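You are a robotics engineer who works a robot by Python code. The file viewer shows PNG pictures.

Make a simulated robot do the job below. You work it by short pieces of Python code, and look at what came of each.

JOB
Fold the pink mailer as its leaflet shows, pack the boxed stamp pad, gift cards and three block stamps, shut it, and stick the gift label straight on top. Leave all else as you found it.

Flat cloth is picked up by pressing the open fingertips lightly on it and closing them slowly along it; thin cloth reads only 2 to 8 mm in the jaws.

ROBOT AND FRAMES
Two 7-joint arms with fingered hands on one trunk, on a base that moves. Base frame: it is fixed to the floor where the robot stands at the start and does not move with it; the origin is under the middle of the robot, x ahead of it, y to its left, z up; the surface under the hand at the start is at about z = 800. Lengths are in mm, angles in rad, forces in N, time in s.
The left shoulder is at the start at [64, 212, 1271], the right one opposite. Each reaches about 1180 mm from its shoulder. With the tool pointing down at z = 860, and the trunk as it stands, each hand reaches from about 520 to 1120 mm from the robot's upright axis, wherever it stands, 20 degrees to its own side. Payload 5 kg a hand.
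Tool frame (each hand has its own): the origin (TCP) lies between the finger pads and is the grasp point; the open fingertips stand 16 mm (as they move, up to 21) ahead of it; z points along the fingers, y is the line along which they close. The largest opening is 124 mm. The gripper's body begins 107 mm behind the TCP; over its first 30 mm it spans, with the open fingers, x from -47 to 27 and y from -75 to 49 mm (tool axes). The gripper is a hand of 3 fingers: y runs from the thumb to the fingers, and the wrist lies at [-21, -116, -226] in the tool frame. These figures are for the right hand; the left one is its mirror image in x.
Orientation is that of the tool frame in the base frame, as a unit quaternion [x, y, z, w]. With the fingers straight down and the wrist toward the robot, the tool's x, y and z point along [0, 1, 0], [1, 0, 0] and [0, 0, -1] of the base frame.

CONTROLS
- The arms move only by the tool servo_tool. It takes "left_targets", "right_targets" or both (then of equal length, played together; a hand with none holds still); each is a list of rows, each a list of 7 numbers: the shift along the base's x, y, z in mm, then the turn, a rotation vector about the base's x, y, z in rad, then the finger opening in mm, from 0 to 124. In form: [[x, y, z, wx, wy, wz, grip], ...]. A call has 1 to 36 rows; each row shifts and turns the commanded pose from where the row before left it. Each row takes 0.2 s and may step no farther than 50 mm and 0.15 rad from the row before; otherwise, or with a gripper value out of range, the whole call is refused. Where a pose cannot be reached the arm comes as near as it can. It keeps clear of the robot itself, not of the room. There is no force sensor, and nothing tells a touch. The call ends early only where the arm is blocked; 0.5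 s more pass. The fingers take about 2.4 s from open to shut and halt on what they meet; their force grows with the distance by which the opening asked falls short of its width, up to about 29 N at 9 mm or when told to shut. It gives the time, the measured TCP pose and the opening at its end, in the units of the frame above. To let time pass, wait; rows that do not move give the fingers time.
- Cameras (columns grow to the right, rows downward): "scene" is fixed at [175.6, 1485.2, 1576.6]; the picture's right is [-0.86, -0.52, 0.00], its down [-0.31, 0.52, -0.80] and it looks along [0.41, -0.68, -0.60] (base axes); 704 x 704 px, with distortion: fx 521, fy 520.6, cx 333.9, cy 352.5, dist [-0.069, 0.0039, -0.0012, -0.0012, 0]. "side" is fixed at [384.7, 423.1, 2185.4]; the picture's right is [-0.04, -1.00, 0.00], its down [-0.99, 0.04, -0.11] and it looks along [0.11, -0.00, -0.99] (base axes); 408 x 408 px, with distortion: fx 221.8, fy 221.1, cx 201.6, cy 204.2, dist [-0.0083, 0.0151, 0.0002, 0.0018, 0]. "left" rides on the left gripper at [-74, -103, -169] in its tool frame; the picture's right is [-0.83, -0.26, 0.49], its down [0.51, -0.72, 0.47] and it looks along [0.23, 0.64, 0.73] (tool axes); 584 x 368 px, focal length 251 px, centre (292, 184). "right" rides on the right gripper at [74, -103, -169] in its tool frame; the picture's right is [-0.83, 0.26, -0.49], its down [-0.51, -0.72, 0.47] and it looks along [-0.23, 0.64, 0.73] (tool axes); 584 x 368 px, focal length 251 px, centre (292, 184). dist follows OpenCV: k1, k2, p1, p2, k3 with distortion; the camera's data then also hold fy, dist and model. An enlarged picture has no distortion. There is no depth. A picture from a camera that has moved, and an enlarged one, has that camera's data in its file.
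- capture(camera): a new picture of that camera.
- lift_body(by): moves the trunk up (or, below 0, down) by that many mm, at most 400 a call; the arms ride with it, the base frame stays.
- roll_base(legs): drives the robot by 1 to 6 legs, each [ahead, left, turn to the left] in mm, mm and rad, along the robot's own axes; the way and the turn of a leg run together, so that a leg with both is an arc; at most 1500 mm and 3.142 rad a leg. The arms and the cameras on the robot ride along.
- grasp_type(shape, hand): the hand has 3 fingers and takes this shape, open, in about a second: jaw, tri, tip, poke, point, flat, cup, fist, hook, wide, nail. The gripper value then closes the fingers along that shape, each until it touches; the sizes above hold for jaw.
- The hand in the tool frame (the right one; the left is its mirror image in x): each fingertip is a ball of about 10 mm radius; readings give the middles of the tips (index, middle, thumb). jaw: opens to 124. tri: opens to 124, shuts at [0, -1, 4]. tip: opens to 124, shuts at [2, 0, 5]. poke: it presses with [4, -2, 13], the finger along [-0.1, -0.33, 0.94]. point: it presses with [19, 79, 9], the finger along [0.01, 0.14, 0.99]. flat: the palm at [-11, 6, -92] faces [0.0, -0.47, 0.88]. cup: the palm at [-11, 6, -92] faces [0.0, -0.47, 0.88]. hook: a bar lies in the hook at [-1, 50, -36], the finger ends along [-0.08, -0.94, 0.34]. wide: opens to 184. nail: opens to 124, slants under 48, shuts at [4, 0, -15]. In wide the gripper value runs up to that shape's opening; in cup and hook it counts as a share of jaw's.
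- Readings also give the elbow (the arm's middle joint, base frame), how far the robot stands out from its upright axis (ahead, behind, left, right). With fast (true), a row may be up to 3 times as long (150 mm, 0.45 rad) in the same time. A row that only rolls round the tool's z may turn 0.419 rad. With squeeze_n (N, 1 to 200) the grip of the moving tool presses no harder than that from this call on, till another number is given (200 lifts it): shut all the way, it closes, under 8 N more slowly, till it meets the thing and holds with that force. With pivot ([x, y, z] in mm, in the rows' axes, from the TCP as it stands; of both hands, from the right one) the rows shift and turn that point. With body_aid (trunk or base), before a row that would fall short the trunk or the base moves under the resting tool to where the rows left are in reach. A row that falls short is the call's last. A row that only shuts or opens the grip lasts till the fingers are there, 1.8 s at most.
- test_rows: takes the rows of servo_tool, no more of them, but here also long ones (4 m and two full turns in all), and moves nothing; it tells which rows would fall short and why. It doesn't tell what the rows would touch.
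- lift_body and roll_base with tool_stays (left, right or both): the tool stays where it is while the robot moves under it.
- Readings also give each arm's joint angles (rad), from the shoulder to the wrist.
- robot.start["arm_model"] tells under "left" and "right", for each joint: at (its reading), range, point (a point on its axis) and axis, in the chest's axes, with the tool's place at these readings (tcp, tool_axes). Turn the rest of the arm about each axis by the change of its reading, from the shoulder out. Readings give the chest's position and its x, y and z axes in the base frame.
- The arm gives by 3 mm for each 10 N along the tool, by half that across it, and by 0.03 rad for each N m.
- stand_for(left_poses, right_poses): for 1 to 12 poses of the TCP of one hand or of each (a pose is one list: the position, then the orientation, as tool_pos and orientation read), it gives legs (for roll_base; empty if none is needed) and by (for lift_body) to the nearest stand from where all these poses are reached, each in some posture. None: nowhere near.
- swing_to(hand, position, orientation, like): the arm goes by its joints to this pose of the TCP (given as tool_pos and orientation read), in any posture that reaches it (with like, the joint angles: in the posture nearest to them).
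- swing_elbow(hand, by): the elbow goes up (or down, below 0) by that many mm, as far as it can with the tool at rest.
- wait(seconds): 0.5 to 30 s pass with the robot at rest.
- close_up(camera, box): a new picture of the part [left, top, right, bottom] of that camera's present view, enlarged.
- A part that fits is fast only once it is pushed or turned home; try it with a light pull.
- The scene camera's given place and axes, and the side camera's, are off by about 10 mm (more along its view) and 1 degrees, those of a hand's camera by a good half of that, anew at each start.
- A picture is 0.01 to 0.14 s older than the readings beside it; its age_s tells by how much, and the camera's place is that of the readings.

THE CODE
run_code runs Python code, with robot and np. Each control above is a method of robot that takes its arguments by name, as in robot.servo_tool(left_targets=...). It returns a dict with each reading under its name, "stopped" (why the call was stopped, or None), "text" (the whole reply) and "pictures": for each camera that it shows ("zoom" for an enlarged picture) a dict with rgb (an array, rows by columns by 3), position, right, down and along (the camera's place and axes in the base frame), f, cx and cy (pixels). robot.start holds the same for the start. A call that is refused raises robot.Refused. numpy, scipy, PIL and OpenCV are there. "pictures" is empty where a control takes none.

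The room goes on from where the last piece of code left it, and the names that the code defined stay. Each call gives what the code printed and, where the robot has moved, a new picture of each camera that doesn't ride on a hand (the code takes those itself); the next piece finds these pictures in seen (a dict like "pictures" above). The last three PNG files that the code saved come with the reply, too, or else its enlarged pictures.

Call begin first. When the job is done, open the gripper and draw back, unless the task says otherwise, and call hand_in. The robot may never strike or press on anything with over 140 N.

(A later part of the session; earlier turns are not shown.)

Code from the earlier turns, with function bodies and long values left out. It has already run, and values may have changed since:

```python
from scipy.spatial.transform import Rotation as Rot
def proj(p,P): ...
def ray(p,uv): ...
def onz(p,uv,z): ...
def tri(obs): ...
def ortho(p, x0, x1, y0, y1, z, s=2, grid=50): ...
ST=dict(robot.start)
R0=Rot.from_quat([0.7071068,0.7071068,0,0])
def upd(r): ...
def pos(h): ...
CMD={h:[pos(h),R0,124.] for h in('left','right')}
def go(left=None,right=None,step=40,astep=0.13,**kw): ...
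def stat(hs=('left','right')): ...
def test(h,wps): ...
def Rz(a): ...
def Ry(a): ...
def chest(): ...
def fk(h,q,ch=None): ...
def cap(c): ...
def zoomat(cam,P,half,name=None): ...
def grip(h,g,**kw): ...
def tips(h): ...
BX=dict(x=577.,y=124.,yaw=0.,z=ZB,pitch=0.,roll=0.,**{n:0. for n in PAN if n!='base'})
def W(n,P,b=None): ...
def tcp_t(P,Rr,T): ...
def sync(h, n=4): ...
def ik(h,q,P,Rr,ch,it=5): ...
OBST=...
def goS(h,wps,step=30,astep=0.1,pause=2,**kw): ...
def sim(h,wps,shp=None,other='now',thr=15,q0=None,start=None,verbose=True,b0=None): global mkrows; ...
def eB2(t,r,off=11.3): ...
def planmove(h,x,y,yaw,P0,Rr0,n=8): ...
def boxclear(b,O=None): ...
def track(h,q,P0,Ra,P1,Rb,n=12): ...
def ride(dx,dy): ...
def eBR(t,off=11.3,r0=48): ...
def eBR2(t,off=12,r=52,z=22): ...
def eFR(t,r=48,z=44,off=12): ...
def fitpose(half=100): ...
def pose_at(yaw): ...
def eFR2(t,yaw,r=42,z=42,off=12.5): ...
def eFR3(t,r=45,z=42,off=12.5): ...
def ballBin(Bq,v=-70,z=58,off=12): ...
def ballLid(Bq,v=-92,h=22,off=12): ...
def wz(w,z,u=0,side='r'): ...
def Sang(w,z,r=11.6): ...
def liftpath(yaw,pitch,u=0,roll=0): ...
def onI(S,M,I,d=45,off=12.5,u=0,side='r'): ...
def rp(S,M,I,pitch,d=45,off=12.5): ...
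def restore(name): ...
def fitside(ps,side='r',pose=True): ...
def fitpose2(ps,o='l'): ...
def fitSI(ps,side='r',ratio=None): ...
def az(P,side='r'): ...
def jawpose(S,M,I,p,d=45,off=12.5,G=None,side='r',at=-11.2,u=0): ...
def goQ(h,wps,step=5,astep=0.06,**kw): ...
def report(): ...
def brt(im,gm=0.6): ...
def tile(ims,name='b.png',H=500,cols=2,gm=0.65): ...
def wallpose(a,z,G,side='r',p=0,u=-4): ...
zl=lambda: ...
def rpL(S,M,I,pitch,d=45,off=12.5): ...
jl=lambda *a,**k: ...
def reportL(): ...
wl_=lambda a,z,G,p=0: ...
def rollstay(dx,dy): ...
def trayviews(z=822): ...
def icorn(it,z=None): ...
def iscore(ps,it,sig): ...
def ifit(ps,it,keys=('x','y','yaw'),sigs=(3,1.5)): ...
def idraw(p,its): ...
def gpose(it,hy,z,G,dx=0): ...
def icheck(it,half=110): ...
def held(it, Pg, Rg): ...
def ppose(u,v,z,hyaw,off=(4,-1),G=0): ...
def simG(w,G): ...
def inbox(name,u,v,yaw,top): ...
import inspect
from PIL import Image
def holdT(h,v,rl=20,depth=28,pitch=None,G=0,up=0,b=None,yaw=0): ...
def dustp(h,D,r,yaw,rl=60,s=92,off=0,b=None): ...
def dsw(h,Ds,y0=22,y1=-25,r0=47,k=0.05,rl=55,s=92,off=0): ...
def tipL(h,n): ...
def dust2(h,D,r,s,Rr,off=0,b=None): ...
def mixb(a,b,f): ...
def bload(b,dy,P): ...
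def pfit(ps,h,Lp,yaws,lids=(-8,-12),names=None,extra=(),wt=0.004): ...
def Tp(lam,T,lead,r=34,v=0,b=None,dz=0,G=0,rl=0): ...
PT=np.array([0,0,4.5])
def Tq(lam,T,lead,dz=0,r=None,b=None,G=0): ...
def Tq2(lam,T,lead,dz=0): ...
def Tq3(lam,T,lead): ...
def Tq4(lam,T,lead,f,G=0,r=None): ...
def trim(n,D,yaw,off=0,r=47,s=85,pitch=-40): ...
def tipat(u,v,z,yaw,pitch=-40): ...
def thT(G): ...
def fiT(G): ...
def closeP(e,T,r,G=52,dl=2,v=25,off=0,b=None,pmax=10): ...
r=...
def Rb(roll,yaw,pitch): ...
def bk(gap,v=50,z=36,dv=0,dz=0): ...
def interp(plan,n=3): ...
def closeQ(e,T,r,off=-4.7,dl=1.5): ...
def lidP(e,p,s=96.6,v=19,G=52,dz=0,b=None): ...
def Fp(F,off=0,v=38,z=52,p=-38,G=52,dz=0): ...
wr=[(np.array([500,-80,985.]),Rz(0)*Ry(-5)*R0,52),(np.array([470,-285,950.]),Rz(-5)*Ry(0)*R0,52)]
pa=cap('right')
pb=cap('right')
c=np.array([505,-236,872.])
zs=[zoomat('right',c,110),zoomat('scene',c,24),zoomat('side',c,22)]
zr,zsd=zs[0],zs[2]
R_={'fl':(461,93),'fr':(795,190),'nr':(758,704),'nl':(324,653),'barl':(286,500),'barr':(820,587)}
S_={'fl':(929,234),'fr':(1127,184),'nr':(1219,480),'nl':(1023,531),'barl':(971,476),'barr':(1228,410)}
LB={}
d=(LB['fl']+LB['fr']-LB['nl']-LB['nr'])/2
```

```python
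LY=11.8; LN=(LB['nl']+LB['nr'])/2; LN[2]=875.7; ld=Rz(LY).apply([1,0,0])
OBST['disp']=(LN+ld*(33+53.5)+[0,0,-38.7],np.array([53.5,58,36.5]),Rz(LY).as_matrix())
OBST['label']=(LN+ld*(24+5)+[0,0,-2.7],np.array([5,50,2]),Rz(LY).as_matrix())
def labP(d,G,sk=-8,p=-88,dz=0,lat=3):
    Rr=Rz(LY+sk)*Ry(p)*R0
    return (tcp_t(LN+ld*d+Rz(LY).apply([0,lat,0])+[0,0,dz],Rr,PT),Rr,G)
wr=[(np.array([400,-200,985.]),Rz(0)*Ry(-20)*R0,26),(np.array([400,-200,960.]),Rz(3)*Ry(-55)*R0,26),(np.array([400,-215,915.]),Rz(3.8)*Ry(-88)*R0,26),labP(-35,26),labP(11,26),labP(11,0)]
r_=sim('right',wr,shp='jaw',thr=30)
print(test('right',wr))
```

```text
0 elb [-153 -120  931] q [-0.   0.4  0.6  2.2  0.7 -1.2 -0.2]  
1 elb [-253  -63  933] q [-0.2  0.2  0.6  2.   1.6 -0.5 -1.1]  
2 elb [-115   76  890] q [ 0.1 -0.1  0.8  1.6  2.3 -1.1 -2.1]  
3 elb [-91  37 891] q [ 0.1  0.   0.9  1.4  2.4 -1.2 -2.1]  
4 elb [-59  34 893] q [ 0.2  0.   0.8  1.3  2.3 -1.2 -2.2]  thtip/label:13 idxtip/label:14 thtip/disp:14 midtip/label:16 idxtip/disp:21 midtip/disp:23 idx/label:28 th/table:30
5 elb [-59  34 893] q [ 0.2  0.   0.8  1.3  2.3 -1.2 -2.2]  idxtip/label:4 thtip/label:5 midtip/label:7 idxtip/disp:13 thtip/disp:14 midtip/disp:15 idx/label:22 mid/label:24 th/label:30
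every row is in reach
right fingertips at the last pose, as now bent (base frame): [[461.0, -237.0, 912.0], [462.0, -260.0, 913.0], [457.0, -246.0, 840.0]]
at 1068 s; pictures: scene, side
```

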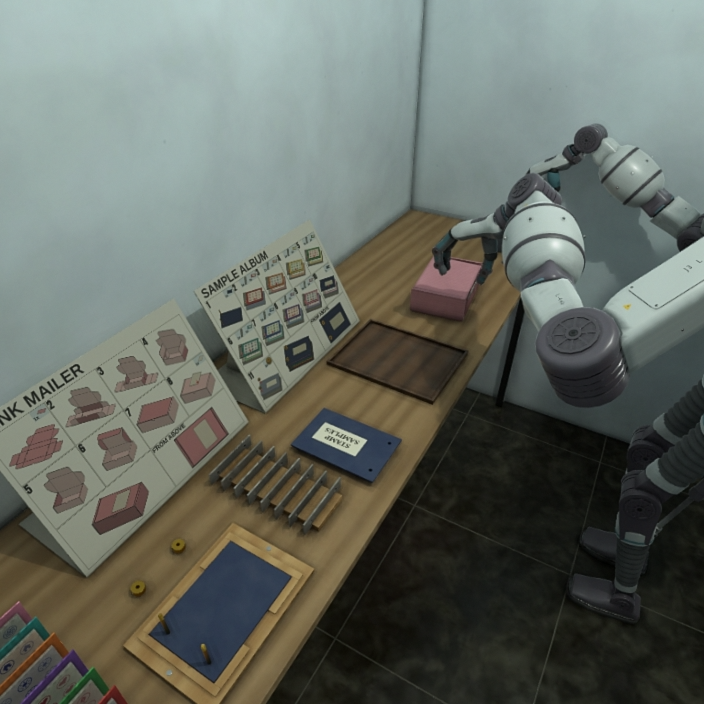

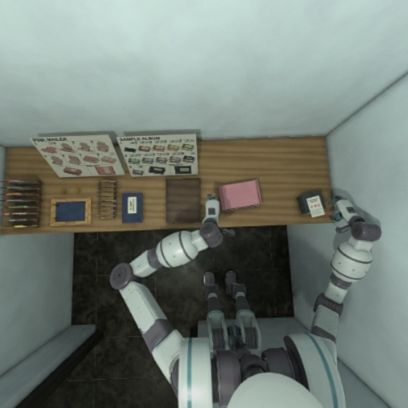

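```python
Pg,Rg,_=labP(11,0)
# label frame: origin near-edge centre, x along its length, z up
RL=Rz(LY); HL=(Rg.inv()*RL, Rg.inv().apply(LN-Pg))   # label in tool frame
def toolFor(Pn,Rl,G=0):
    Rr=Rl*HL[0].inv(); return (Pn-Rr.apply(HL[1]),Rr,G)
def layP(tau,h=0,uf=59,v=0,G=0,yaw=None,back=0):
    Rl=Rz(BX['yaw'] if yaw is None else yaw)*Ry(tau); far=W('base',[uf-back,v,68.1+h]); return toolFor(far-Rl.apply([114,0,0]),Rl,G)
wc2=[toolFor(LN+[-40,-8,25],RL),toolFor(LN+[-30,30,70],RL),toolFor(np.array([480,-20,950.]),Rz(8)*Ry(10)),layP(17,45),layP(17,0),layP(17,0,G=12,back=40)]
r2=sim('right',wc2,shp='jaw',thr=25,q0=r_['q'],start=r_['st'])
print(test('right',wr+wc2))
```

```text
0 elb [-94  41 890] q [ 0.1  0.   0.9  1.4  2.4 -1.2 -2.1]  thtip/label:15 idxtip/label:16 midtip/label:19 thtip/disp:24 idxtip/disp:24
1 elb [-104   71  889] q [ 0.1 -0.1  0.8  1.6  2.3 -1.1 -2. ]  
2 elb [-123  212  911] q [ 0.1 -0.3  0.6  1.9  2.  -0.7 -2.1]  
3 elb [-140  252  927] q [ 0.  -0.4  0.1  1.8  2.1 -0.3 -2.5]  
4 elb [-137  251  926] q [ 0.  -0.4  0.2  1.7  2.3 -0.4 -2.7]  th/F:11 thtip/lid:13 th/lid:13 th/T:14 thtip/T:17 thtip/F:20
5 elb [-174  251  931] q [-0.1 -0.4  0.1  1.8  2.3 -0.4 -2.6]  thtip/F:9 thtip/lid:10 thtip/T:10 th/F:11 th/lid:14 th/T:15
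right hand would fall short: row 10, 11, 12 (row 10: the arm would meet the robot's body; short by 164.0 mm and 0.087 rad; another posture of the arm reaches the last pose; with body_aid the robot looks for a place from which the rows are in reach)
right fingertips at the last pose, as now bent (base frame): [[526.0, 200.0, 935.0], [526.0, 177.0, 936.0], [501.0, 190.0, 867.0]]
at 1068 s; pictures: scene, side
```

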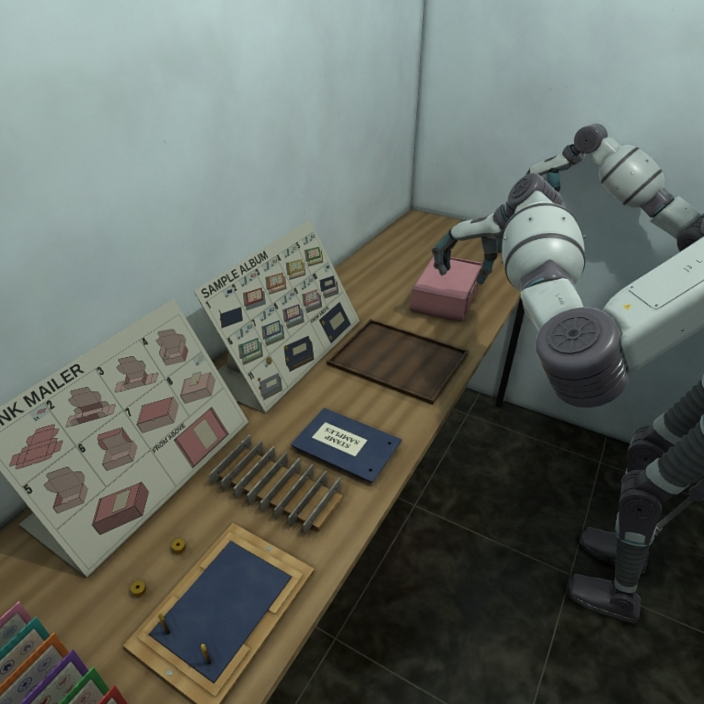

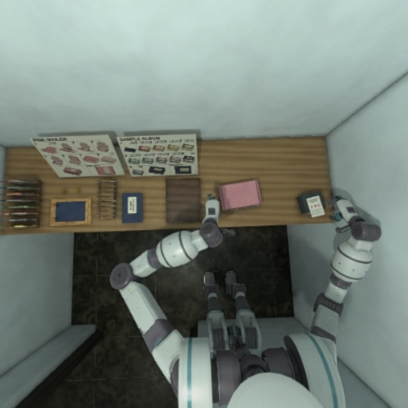

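```python
Ps,Rs=np.array([450,-40,985.]),Rz(4)*Ry(-88)*R0
for qg in ([0.1,0.2,0.2,1.8,-0.2,0.7,0.2],[0.2,0.4,-0.2,1.8,0.4,0.7,-0.2]):
    q1,pts,e=ik('right',qg,Ps,Rs,chest(),it=50); print(q1.round(2),e,np.round(pts[3]))
    wa=[(np.array([400,-215,915.]),Rz(3.8)*Ry(-88)*R0,26),labP(-35,26),labP(11,26),labP(11,0)]+wc2
    r2=sim('right',wa,shp='jaw',thr=15,q0=q1,start=[Ps,Rs,26])
```

```text
[-0.15  0.15  0.19  1.86 -0.09  0.63  0.35] 0.0010382076614248112 [-214.  -10.  909.]
0 elb [-223  -98  936] q [-0.2  0.3  0.3  1.6  0.   0.9  0.5]  
1 elb [-191 -116  936] q [-0.1  0.4  0.3  1.4  0.   1.   0.5]  
2 elb [-153 -115  929] q [-0.   0.4  0.3  1.3 -0.   1.   0.5]  thtip/label:13 idxtip/label:14 thtip/disp:14
3 elb [-153 -115  929] q [-0.   0.4  0.3  1.3 -0.   1.   0.5]  idxtip/label:4 thtip/label:5 midtip/label:7 idxtip/disp:13 thtip/disp:14
4 elb [-198 -119  938] q [-0.1  0.4  0.3  1.4  0.   1.   0.5]  thtip/label:15
5 elb [-212 -105  936] q [-0.2  0.3  0.3  1.6  0.   0.8  0.5]  
6 elb [-198   15  902] q [-0.1  0.1  0.1  1.9 -0.1  0.4  0.3]  
7 elb [-147  173  903] q [-0.  -0.2 -0.   1.8 -0.3  0.2  0.1]  
8 elb [-146  176  903] q [-0.  -0.2 -0.   1.7 -0.3  0.3  0. ]  th/F:11 thtip/lid:13 th/lid:13 th/T:14
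9 elb [-185  173  908] q [-0.1 -0.2 -0.   1.8 -0.3  0.3  0.1]  thtip/F:9 thtip/lid:10 thtip/T:10 th/F:11 th/lid:14 th/T:15
[-0.17  0.45 -0.05  1.86  0.53  0.71 -0.15] 0.0019073549655900025 [-211. -137.  950.]
0 elb [-223 -217 1003] q [-0.2  0.6  0.   1.6  0.6  1.   0.1]  
1 elb [-192 -221  998] q [-0.2  0.7 -0.   1.4  0.5  1.1  0.2]  
2 elb [-155 -214  986] q [-0.1  0.6 -0.1  1.3  0.5  1.1  0.2]  thtip/label:13 idxtip/label:14 thtip/disp:14
3 elb [-155 -214  986] q [-0.1  0.6 -0.1  1.3  0.5  1.1  0.2]  idxtip/label:4 thtip/label:5 midtip/label:7 idxtip/disp:13 thtip/disp:14
4 elb [-199 -228 1005] q [-0.2  0.7  0.   1.4  0.5  1.1  0.2]  thtip/label:15
5 elb [-215 -223 1005] q [-0.2  0.7  0.1  1.6  0.6  0.9  0.1]  
6 elb [-197  -87  925] q [-0.1  0.3 -0.   1.9  0.5  0.5 -0.3]  
7 elb [-143  115  893] q [ 0.  -0.1 -0.2  1.8  0.4  0.2 -0.6]  
8 elb [-140   97  892] q [ 0.  -0.  -0.2  1.7  0.4  0.3 -0.6]  th/F:11 thtip/lid:13 th/lid:13 th/T:14
9 elb [-179   90  896] q [-0.1 -0.  -0.2  1.8  0.4  0.3 -0.6]  thtip/F:9 thtip/lid:10 thtip/T:10 th/F:11 th/lid:14 th/T:15
at 1068 s; pictures: none, as the robot has not moved
```

```python
w=[(np.array([450,-200,1000.]),Rz(0)*R0,26),(np.array([440,-30,1020.]),Rz(4)*Ry(-35)*R0,26)]
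sim('right',w,shp='jaw')
go(right=w,left=[(np.array([490,470,1000.]),CMD['left'][1],70)],step=30,astep=0.1)
print(ST['right_elbow'],ST['right_joint angles'])
Ps=np.array([450,-30,1010.])
q1,pts,e=ik('right',[0.0,0.45,-0.1,1.86,0.5,0.7,-0.15],Ps,Rs,chest(),it=50); print(q1.round(2),np.round(pts[3]))
# joint-space preview
q0=np.array(ST['right_joint angles'])
for f in np.linspace(0,1,6):
    p,Rr,pp=fk('right',q0+(q1-q0)*f)[:3]; print(np.round(p),np.round(pp[3]),np.round(pp[5]))
```

```text
0 elb [ -29 -192  974] q [ 0.3  0.6  0.3  2.   0.6 -1.6 -0. ]  
1 elb [-156  -33  904] q [-0.   0.2  0.3  2.4  0.4 -1.  -0.1]  
[-155.9, -46.1, 908.3] [-0.024, 0.223, 0.26, 2.351, 0.443, -0.946, -0.103]
[-0.17  0.43 -0.04  1.92  0.54  0.65 -0.18] [-213. -131.  949.]
[ 443.  -30. 1022.] [-155.  -46.  908.] [ 221.  -68. 1140.]
[ 475.  -23. 1024.] [-168.  -64.  914.] [ 236.  -67. 1097.]
[ 492.  -18. 1025.] [-180.  -81.  922.] [ 243.  -65. 1051.]
[ 493.  -16. 1023.] [-191.  -98.  930.] [ 244.  -64. 1003.]
[ 479.  -20. 1018.] [-203. -115.  939.] [237. -64. 953.]
[ 450.  -30. 1010.] [-213. -131.  949.] [223. -67. 902.]
at 1071 s; pictures: scene, side
```

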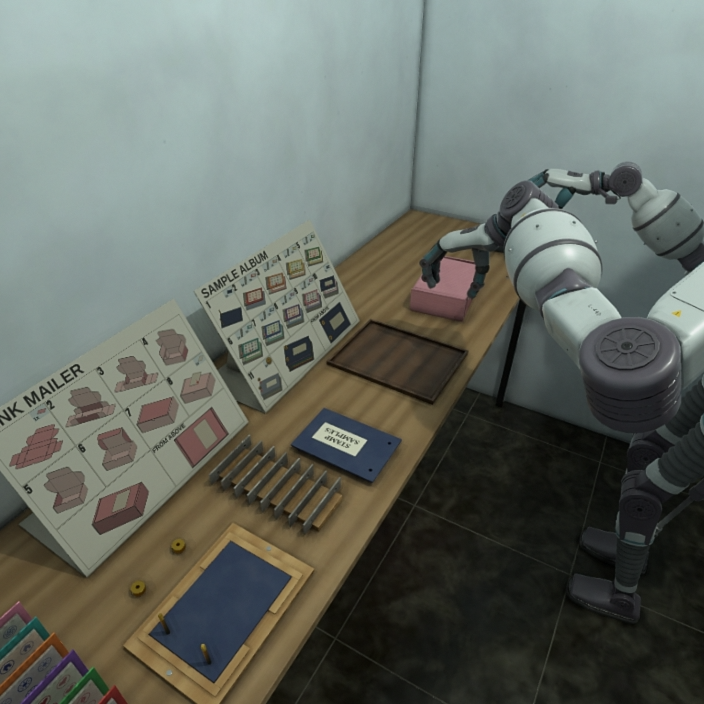

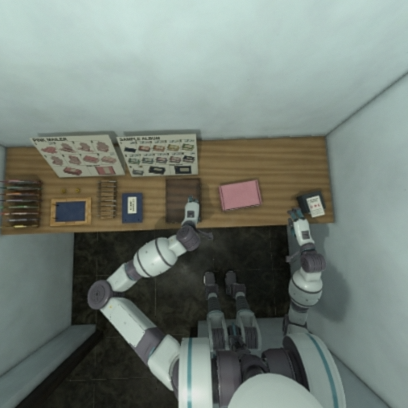

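```python
r=robot.swing_to(hand='right',position=[float(x) for x in Ps],orientation=[float(x) for x in Rs.as_quat()],like=[float(x) for x in q1])
upd(r); print(r['stopped']); CMD['right']=[Ps.copy(),Rs,26.]
stat(); print(ST['right_elbow'])
wa=[(np.array([400,-215,915.]),Rz(3.8)*Ry(-88)*R0,26),labP(-35,26),labP(11,26),labP(11,0)]
r2=sim('right',wa,shp='jaw',thr=25)
print(test('right',wa+wc2))
```

```text
Traceback (most recent call last):
  File "code243", line 1, in <module>
    r=robot.swing_to(hand='right',position=[float(x) for x in Ps],orientation=[float(x) for x in Rs.as_quat()],like=[float(x) for x in q1])
Refused: it found no way there; nothing moved
at 1071 s; pictures: scene, side
```

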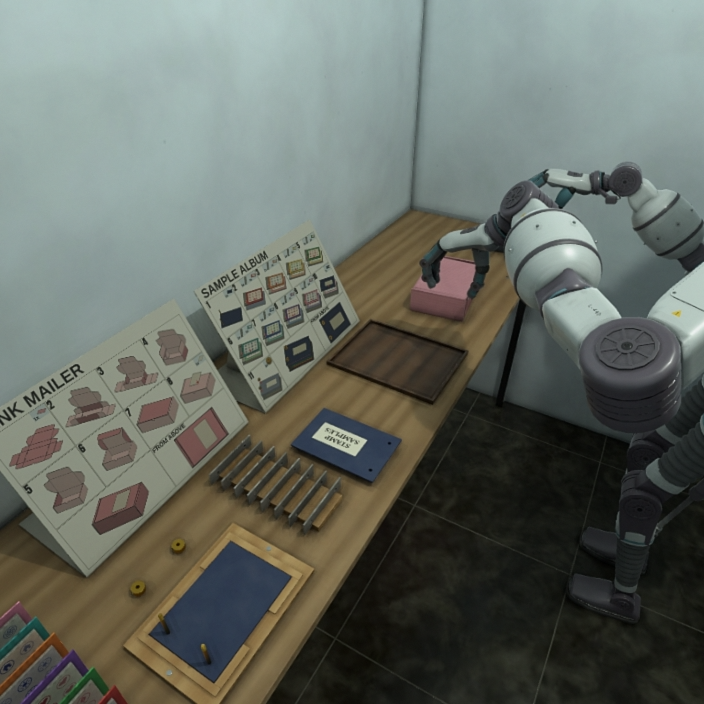

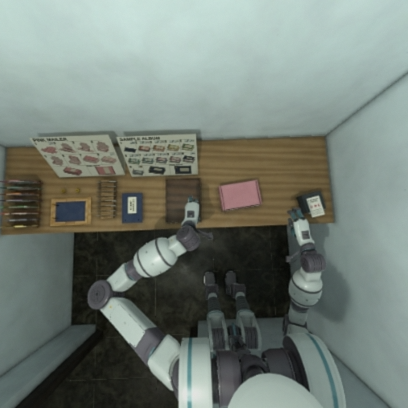

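```python
sync() if False else None
print(CMD['right'][0],pos('right'))
q0=np.array(ST['right_joint angles']); p0,R0_,_=fk('right',q0)[:3]
dP=CMD['right'][0]-p0; dR=CMD['right'][1]*R0_.inv()
arc=[]
for f in np.linspace(0,1,15)[1:]:
    p,Rr,pp=fk('right',q0+(q1-q0)*f)[:3]; arc.append((p+dP*(1-f),Rot.from_rotvec(dR.as_rotvec()*(1-f))*Rr,26))
print(test('right',arc))
wa=[(np.array([400,-215,915.]),Rz(3.8)*Ry(-88)*R0,26),labP(-35,26),labP(11,26),labP(11,0)]
print(test('right',arc+wa+wc2))
```

```text
[ 440.  -30. 1020.] [ 444.1  -30.9 1021.3]
every row is in reach
right fingertips at the last pose, as now bent (base frame): [[458.0, -22.0, 1035.0], [460.0, -45.0, 1034.0], [456.0, -30.0, 988.0]]
every row is in reach
right fingertips at the last pose, as now bent (base frame): [[522.0, 200.0, 924.0], [522.0, 177.0, 924.0], [506.0, 190.0, 880.0]]
at 1071 s; pictures: scene, side
```

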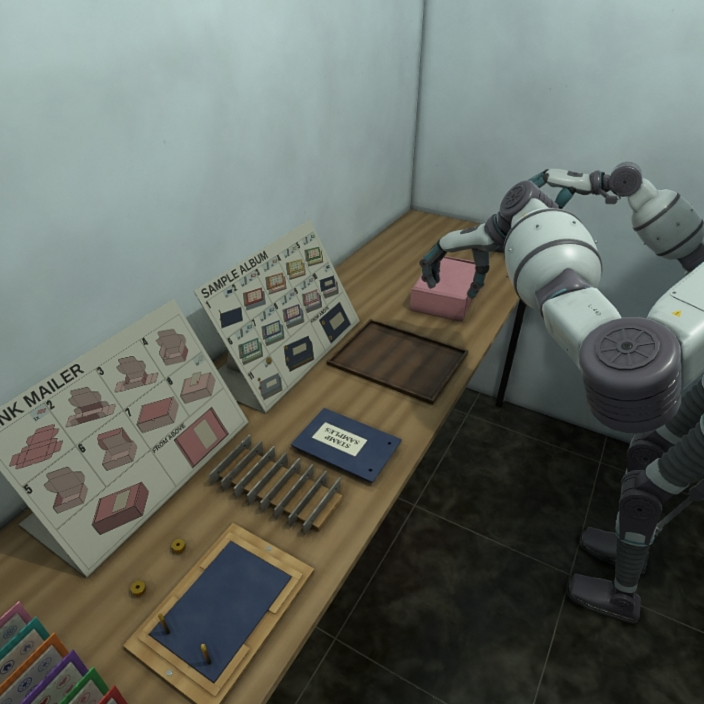

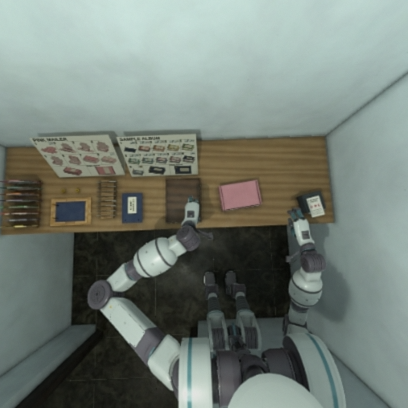

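```python
go(right=arc,step=30,astep=0.1)
stat(); print(ST['right_elbow'])
r2=sim('right',wa,shp='jaw',thr=25)
print(test('right',wa+wc2))
```

```text
left t 1073.8 pos [488.5 469.7 997.6] err [-1.5 -0.3 -2.4] aerr [-0.003  0.002 -0.002] gap 69.9 q [0.915, 0.946, -0.998, 2.19, 0.49, -1.363, 1.098]
right t 1073.8 pos [ 452.2  -30.3 1011.9] err [ 2.2 -0.3  1.9] aerr [ 0.002  0.002 -0.001] gap 25.0 q [-0.169, 0.456, -0.054, 1.92, 0.585, 0.653, -0.211]
[-208.7, -136.9, 951.7]
0 elb [-222 -224 1008] q [-0.2  0.7  0.   1.6  0.6  1.   0.1]  
1 elb [-191 -228 1003] q [-0.2  0.7 -0.   1.4  0.6  1.1  0.2]  
2 elb [-154 -221  990] q [-0.1  0.7 -0.1  1.3  0.5  1.1  0.2]  thtip/label:13 idxtip/label:14 thtip/disp:14 midtip/label:16 idxtip/disp:21 midtip/disp:23
3 elb [-154 -221  990] q [-0.1  0.7 -0.1  1.3  0.5  1.1  0.2]  idxtip/label:4 thtip/label:5 midtip/label:7 idxtip/disp:13 thtip/disp:14 midtip/disp:15 idx/label:22 mid/label:24
every row is in reach
right fingertips at the last pose, as now bent (base frame): [[522.0, 200.0, 924.0], [522.0, 177.0, 924.0], [506.0, 190.0, 880.0]]
at 1074 s; pictures: scene, side
```

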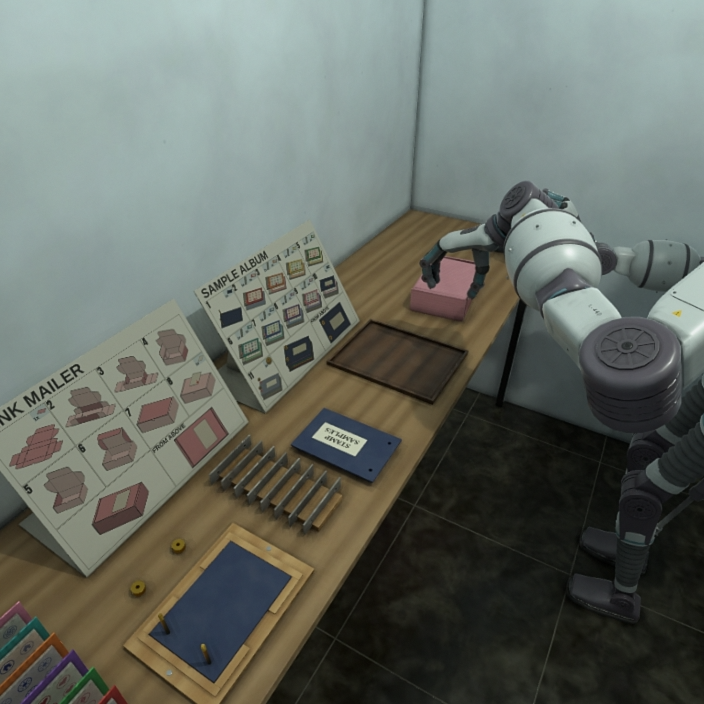

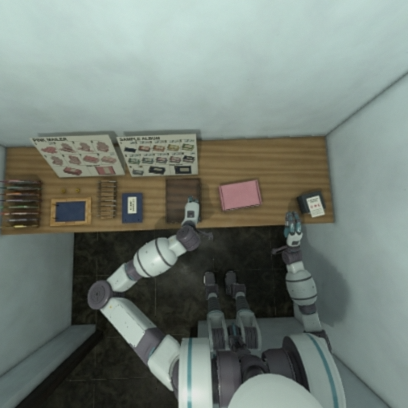

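```python
R2=sim('right',wa,shp='jaw',verbose=False)
wl=[(np.array([540,300,1000.]),Rz(-35)*Ry(-15)*R0,70),(np.array([580,-60,935.]),Rz(-62)*Ry(-25)*R0,70)]
sim('left',wl,shp='jaw',other=R2['S'],thr=30); print(test('left',wl))
```

```text
0 elb [ 188  794 1141] q [ 1.   0.8 -1.1  2.   0.6 -0.9  0.6]  
1 elb [ 305  521 1123] q [ 1.2  0.1 -1.4  1.3  0.8 -0.5  0.2]  
every row is in reach
left fingertips at the last pose, as now bent (base frame): [[593.0, -101.0, 947.0], [614.0, -91.0, 947.0], [561.0, -25.0, 910.0]]
at 1074 s; pictures: scene, side
```

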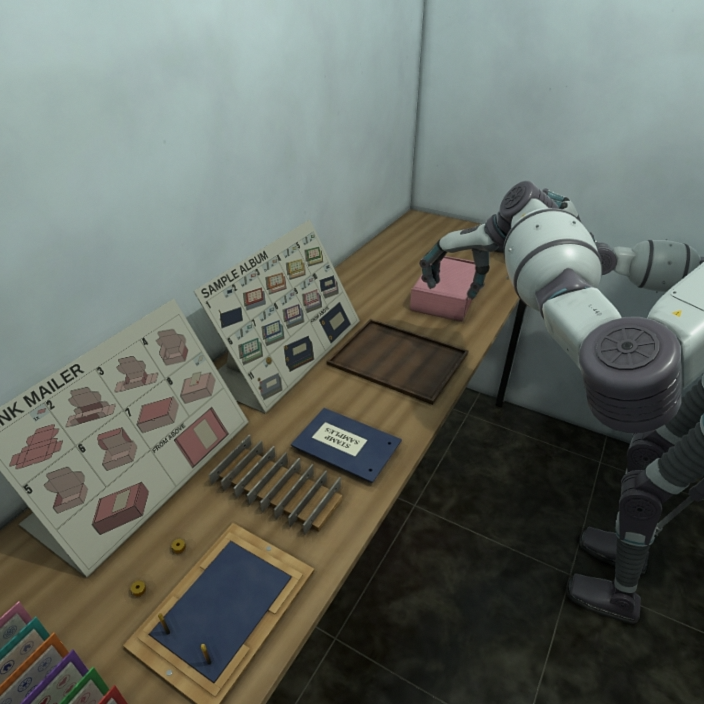

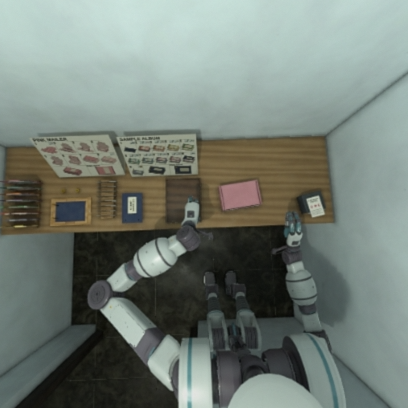

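```python
goS('right',wa[:1],step=25,astep=0.08); print(ST['right_elbow'])
goS('right',[labP(-22,26)],step=12)
goS('left',wl,step=30,astep=0.1)
stat(); print(ST['right_elbow'])
def lview(name='a.png'):
    c=LN+ld*15
    zz=[zoomat('left',c,90),zoomat('right',c,110),cap('left'),zoomat('side',c+ld*20,24)]
    tile([z['rgb'] for z in zz],name,H=500,cols=2); return zz
zz=lview()
print(tips('right').round(1))
```

```text
[-219.4, -220.3, 1007.6]
left t 1083.0 pos [580.1 -60.2 935. ] err [ 0.1 -0.2 -0. ] aerr [ 0.004  0.001 -0.003] gap 69.9 q [1.173, 0.131, -1.384, 1.346, 0.841, -0.469, 0.192]
right t 1083.0 pos [ 422.3 -252.   877.1] err [ 2.4 -0.1  1.2] aerr [ 0.    -0.002  0.001] gap 25.0 q [-0.131, 0.661, -0.038, 1.36, 0.546, 1.105, 0.175]
[-181.8, -225.0, 997.8]
[[ 427.5 -243.1  899.6]
 [ 429.6 -266.5  899. ]
 [ 425.5 -251.9  853.3]]
at 1083 s; pictures: scene, side, a.png
```

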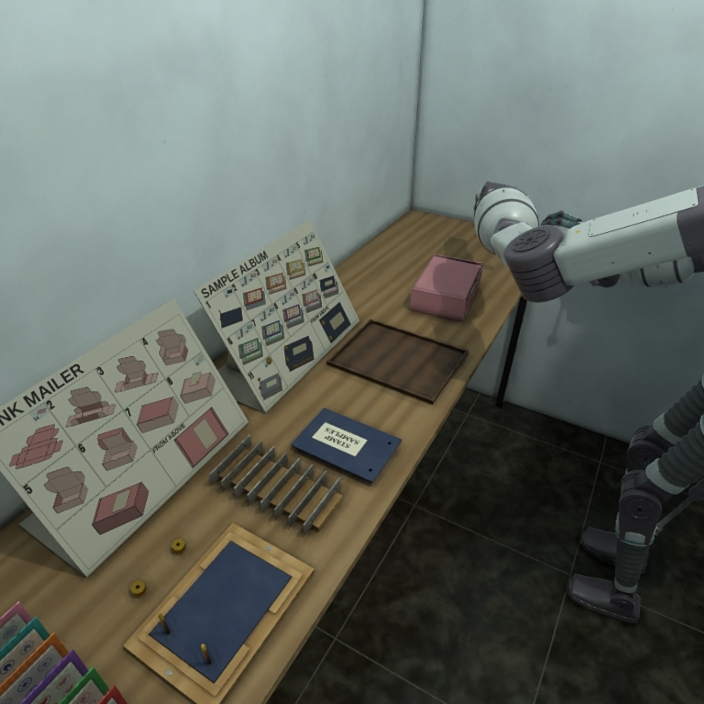

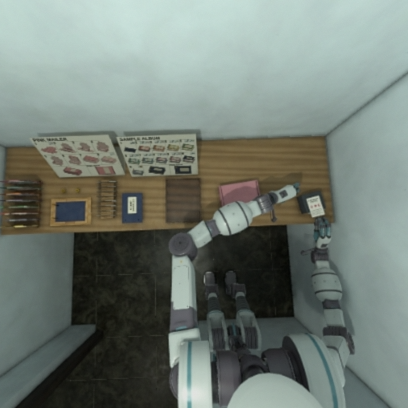

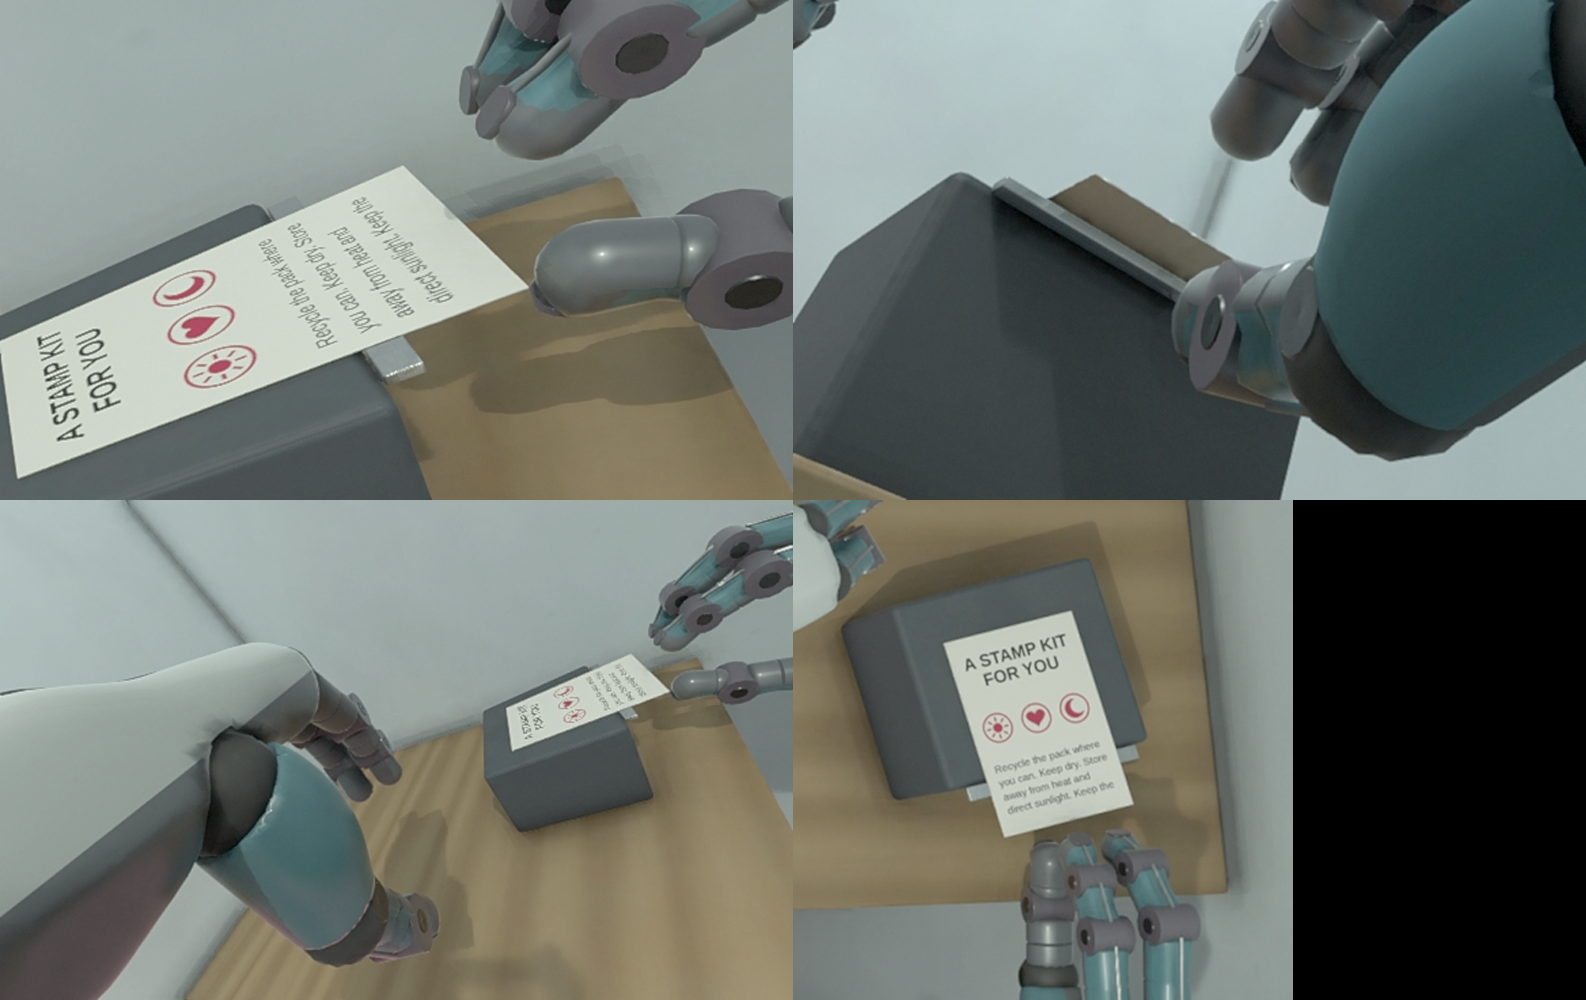

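```python
k=368/500.
X,e=tri([(zz[0],np.array([528,287])*k),(zz[1],np.array([1096-793.5,175])*k)]); print(X.round(1),e,LB['nl'].round(1))
for nm,uv in(('nr',(403,166)),('fl',(17,478))): print(nm,onz(zz[0],np.array(uv)*k,X[2]).round(1),LB[nm].round(1))
```

```text
[ 441.3 -215.3  874.8] [array([-1.4,  6. ]), array([ 4.6, -3.2])] [ 438.7 -213.3  875.3]
nr [[ 456.2 -292.1  874.8]] [ 454.4 -286.8  876.3]
fl [[ 551.9 -194.7  874.8]] [ 550.  -189.6  875.5]
at 1083 s; pictures: none, as the robot has not moved
```

```python
goS('right',[labP(10.5,26,dz=-1.5)],step=6)
stat(); print(tips('right').round(1))
zz=lview('b.png')
grip('right',0,squeeze_n=10)
stat(); print(tips('right').round(1))
zz=lview()
```

```text
left t 1084.6 pos [580.  -60.1 934.9] err [-0.  -0.1 -0.1] aerr [ 0.004  0.001 -0.003] gap 69.9 q [1.173, 0.131, -1.384, 1.346, 0.84, -0.469, 0.192]
right t 1084.6 pos [ 454.2 -247.1  876.6] err [ 2.5 -1.9  2.2] aerr [ 0.     0.    -0.001] gap 25.0 q [-0.058, 0.648, -0.068, 1.318, 0.531, 1.084, 0.178]
[[ 459.4 -238.2  899.1]
 [ 461.5 -261.7  898.5]
 [ 457.4 -247.   852.8]]
left t 1086.1 pos [580.2 -59.9 935.3] err [0.2 0.1 0.3] aerr [ 0.004  0.001 -0.003] gap 69.9 q [1.173, 0.133, -1.384, 1.346, 0.841, -0.469, 0.192]
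right t 1086.1 pos [ 454.4 -247.1  877. ] err [ 2.7 -1.9  2.6] aerr [-0.001 -0.001 -0.   ] gap 0.2 q [-0.058, 0.648, -0.066, 1.319, 0.531, 1.084, 0.178]
[[ 458.7 -237.6  884. ]
 [ 460.2 -263.3  886.2]
 [ 457.7 -247.8  867.3]]
at 1086 s; pictures: scene, side, b.png, a.png
```

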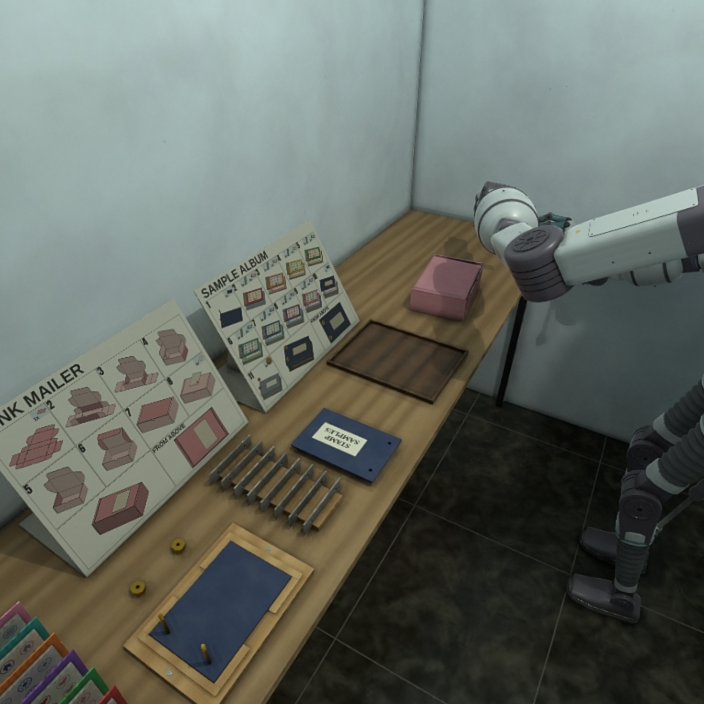

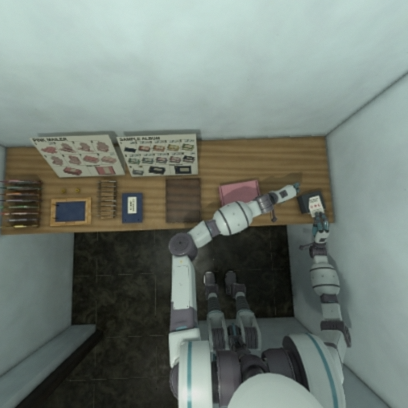

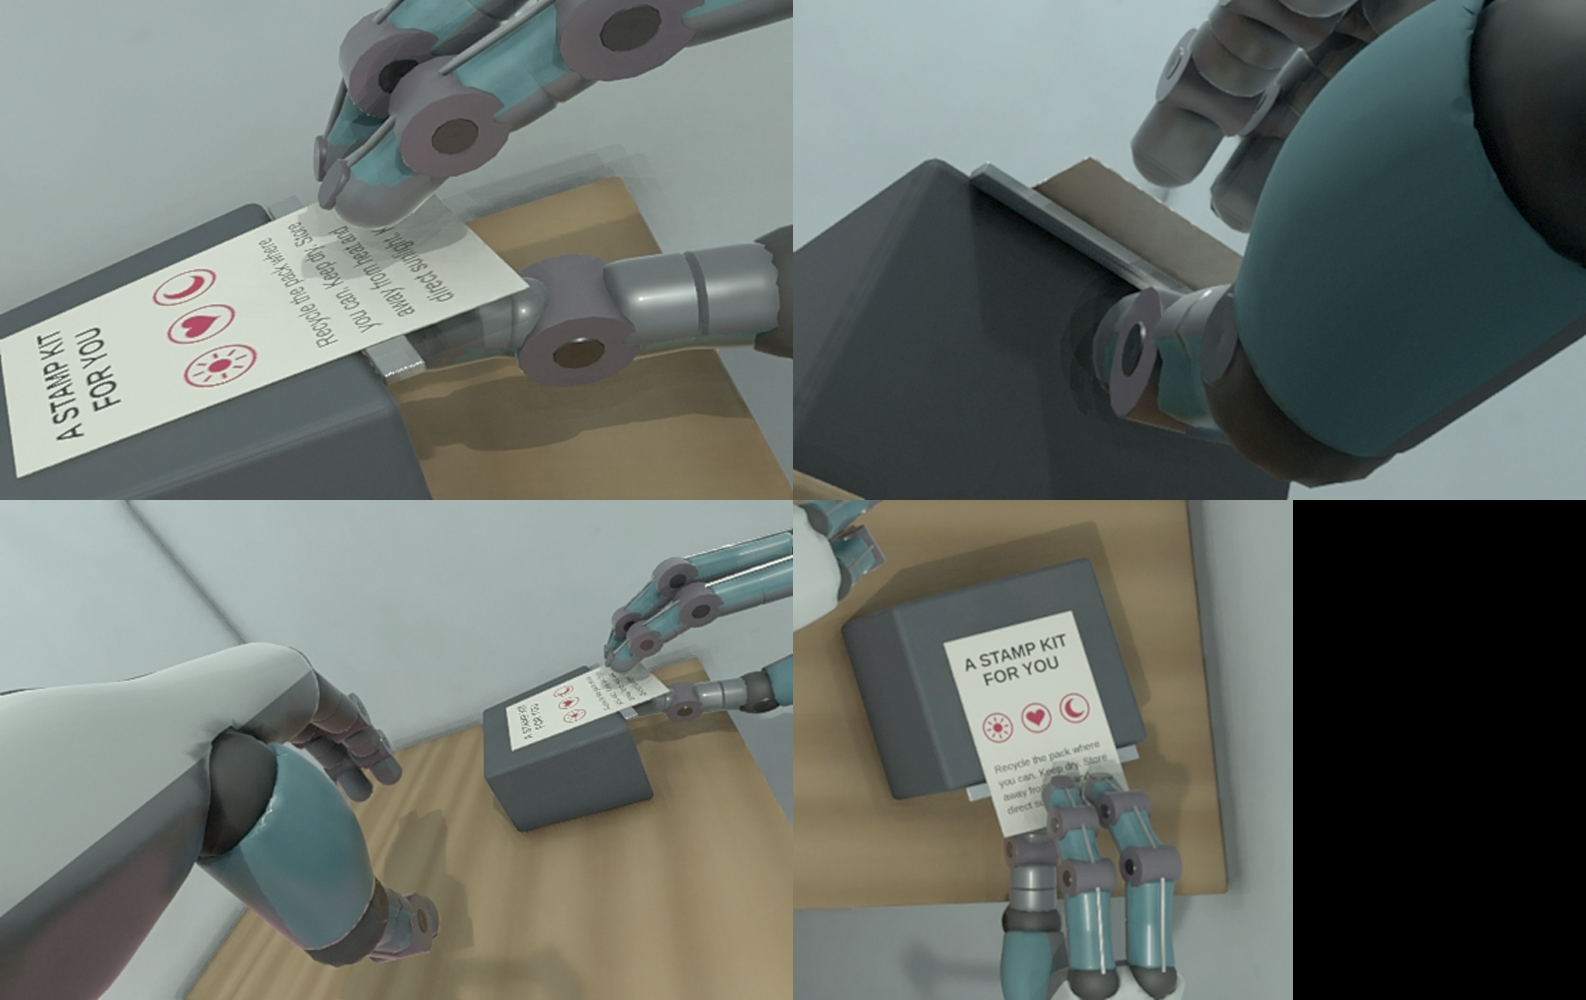

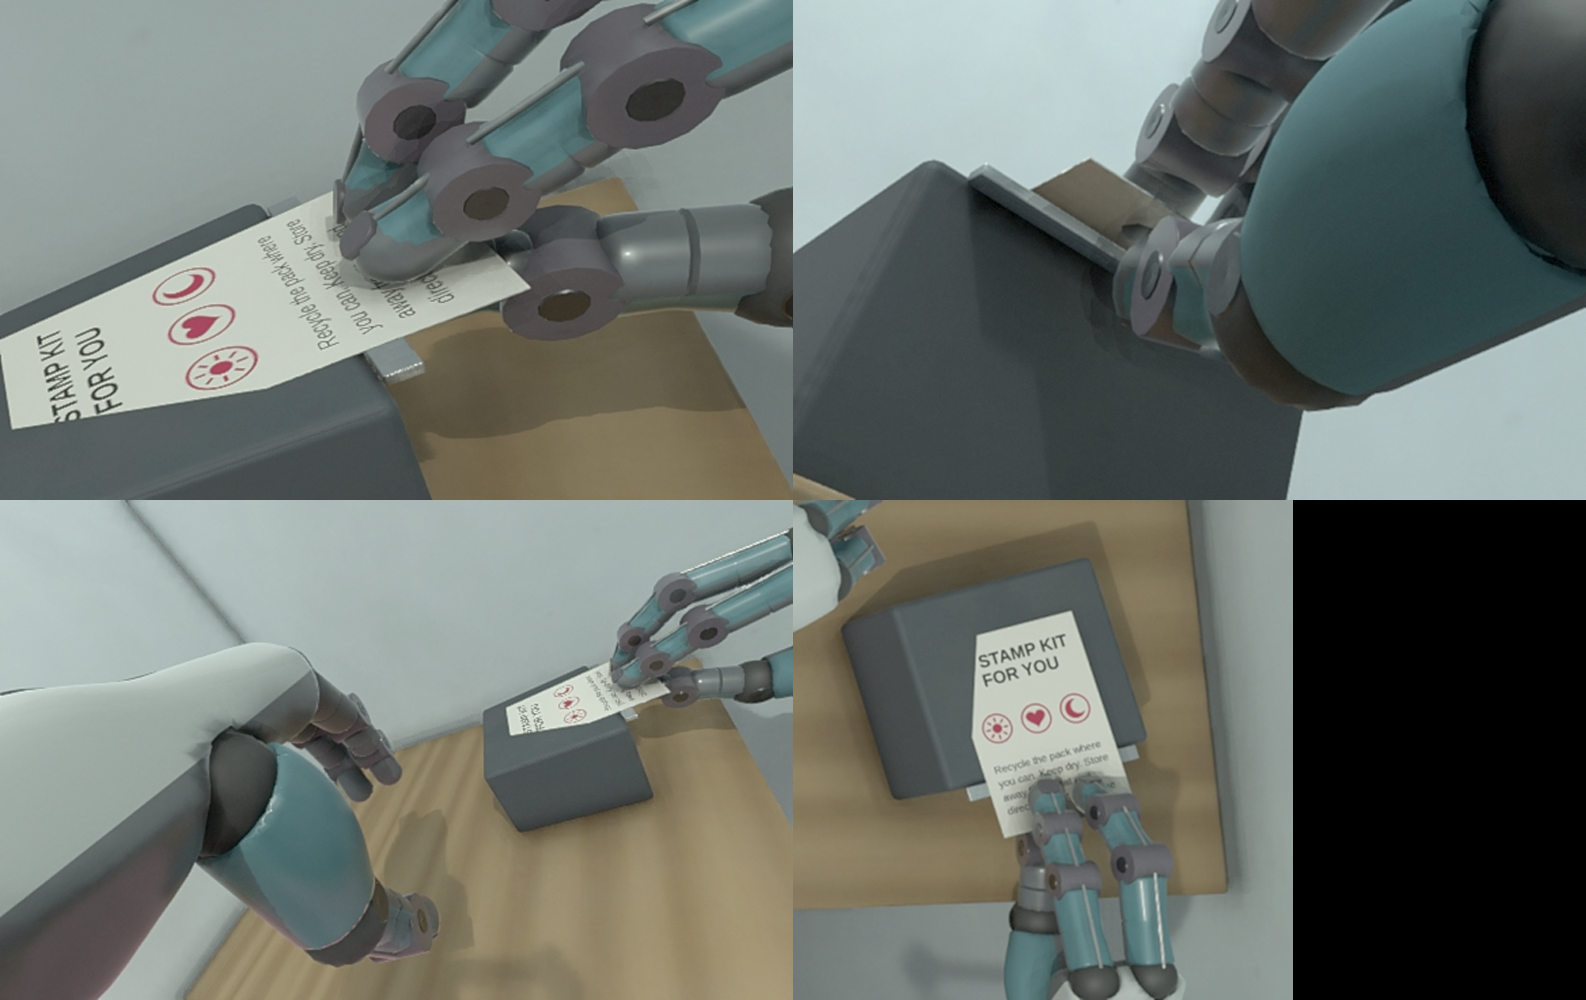

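```python
P,Rr,g_=CMD['right']
goS('right',[(P-ld*5+[0,0,5],Rr,0)],step=1.5)
stat()
zz=lview()
```

```text
left t 1087.7 pos [580.1 -60.  935.1] err [ 0.1 -0.   0.1] aerr [ 0.004  0.001 -0.003] gap 69.9 q [1.173, 0.133, -1.384, 1.346, 0.841, -0.469, 0.192]
right t 1087.7 pos [ 449.5 -247.1  881.9] err [ 2.7 -0.8  2.5] aerr [ 0.    -0.004 -0.001] gap 0.2 q [-0.075, 0.653, -0.056, 1.34, 0.536, 1.077, 0.176]
at 1088 s; pictures: scene, side, a.png
```

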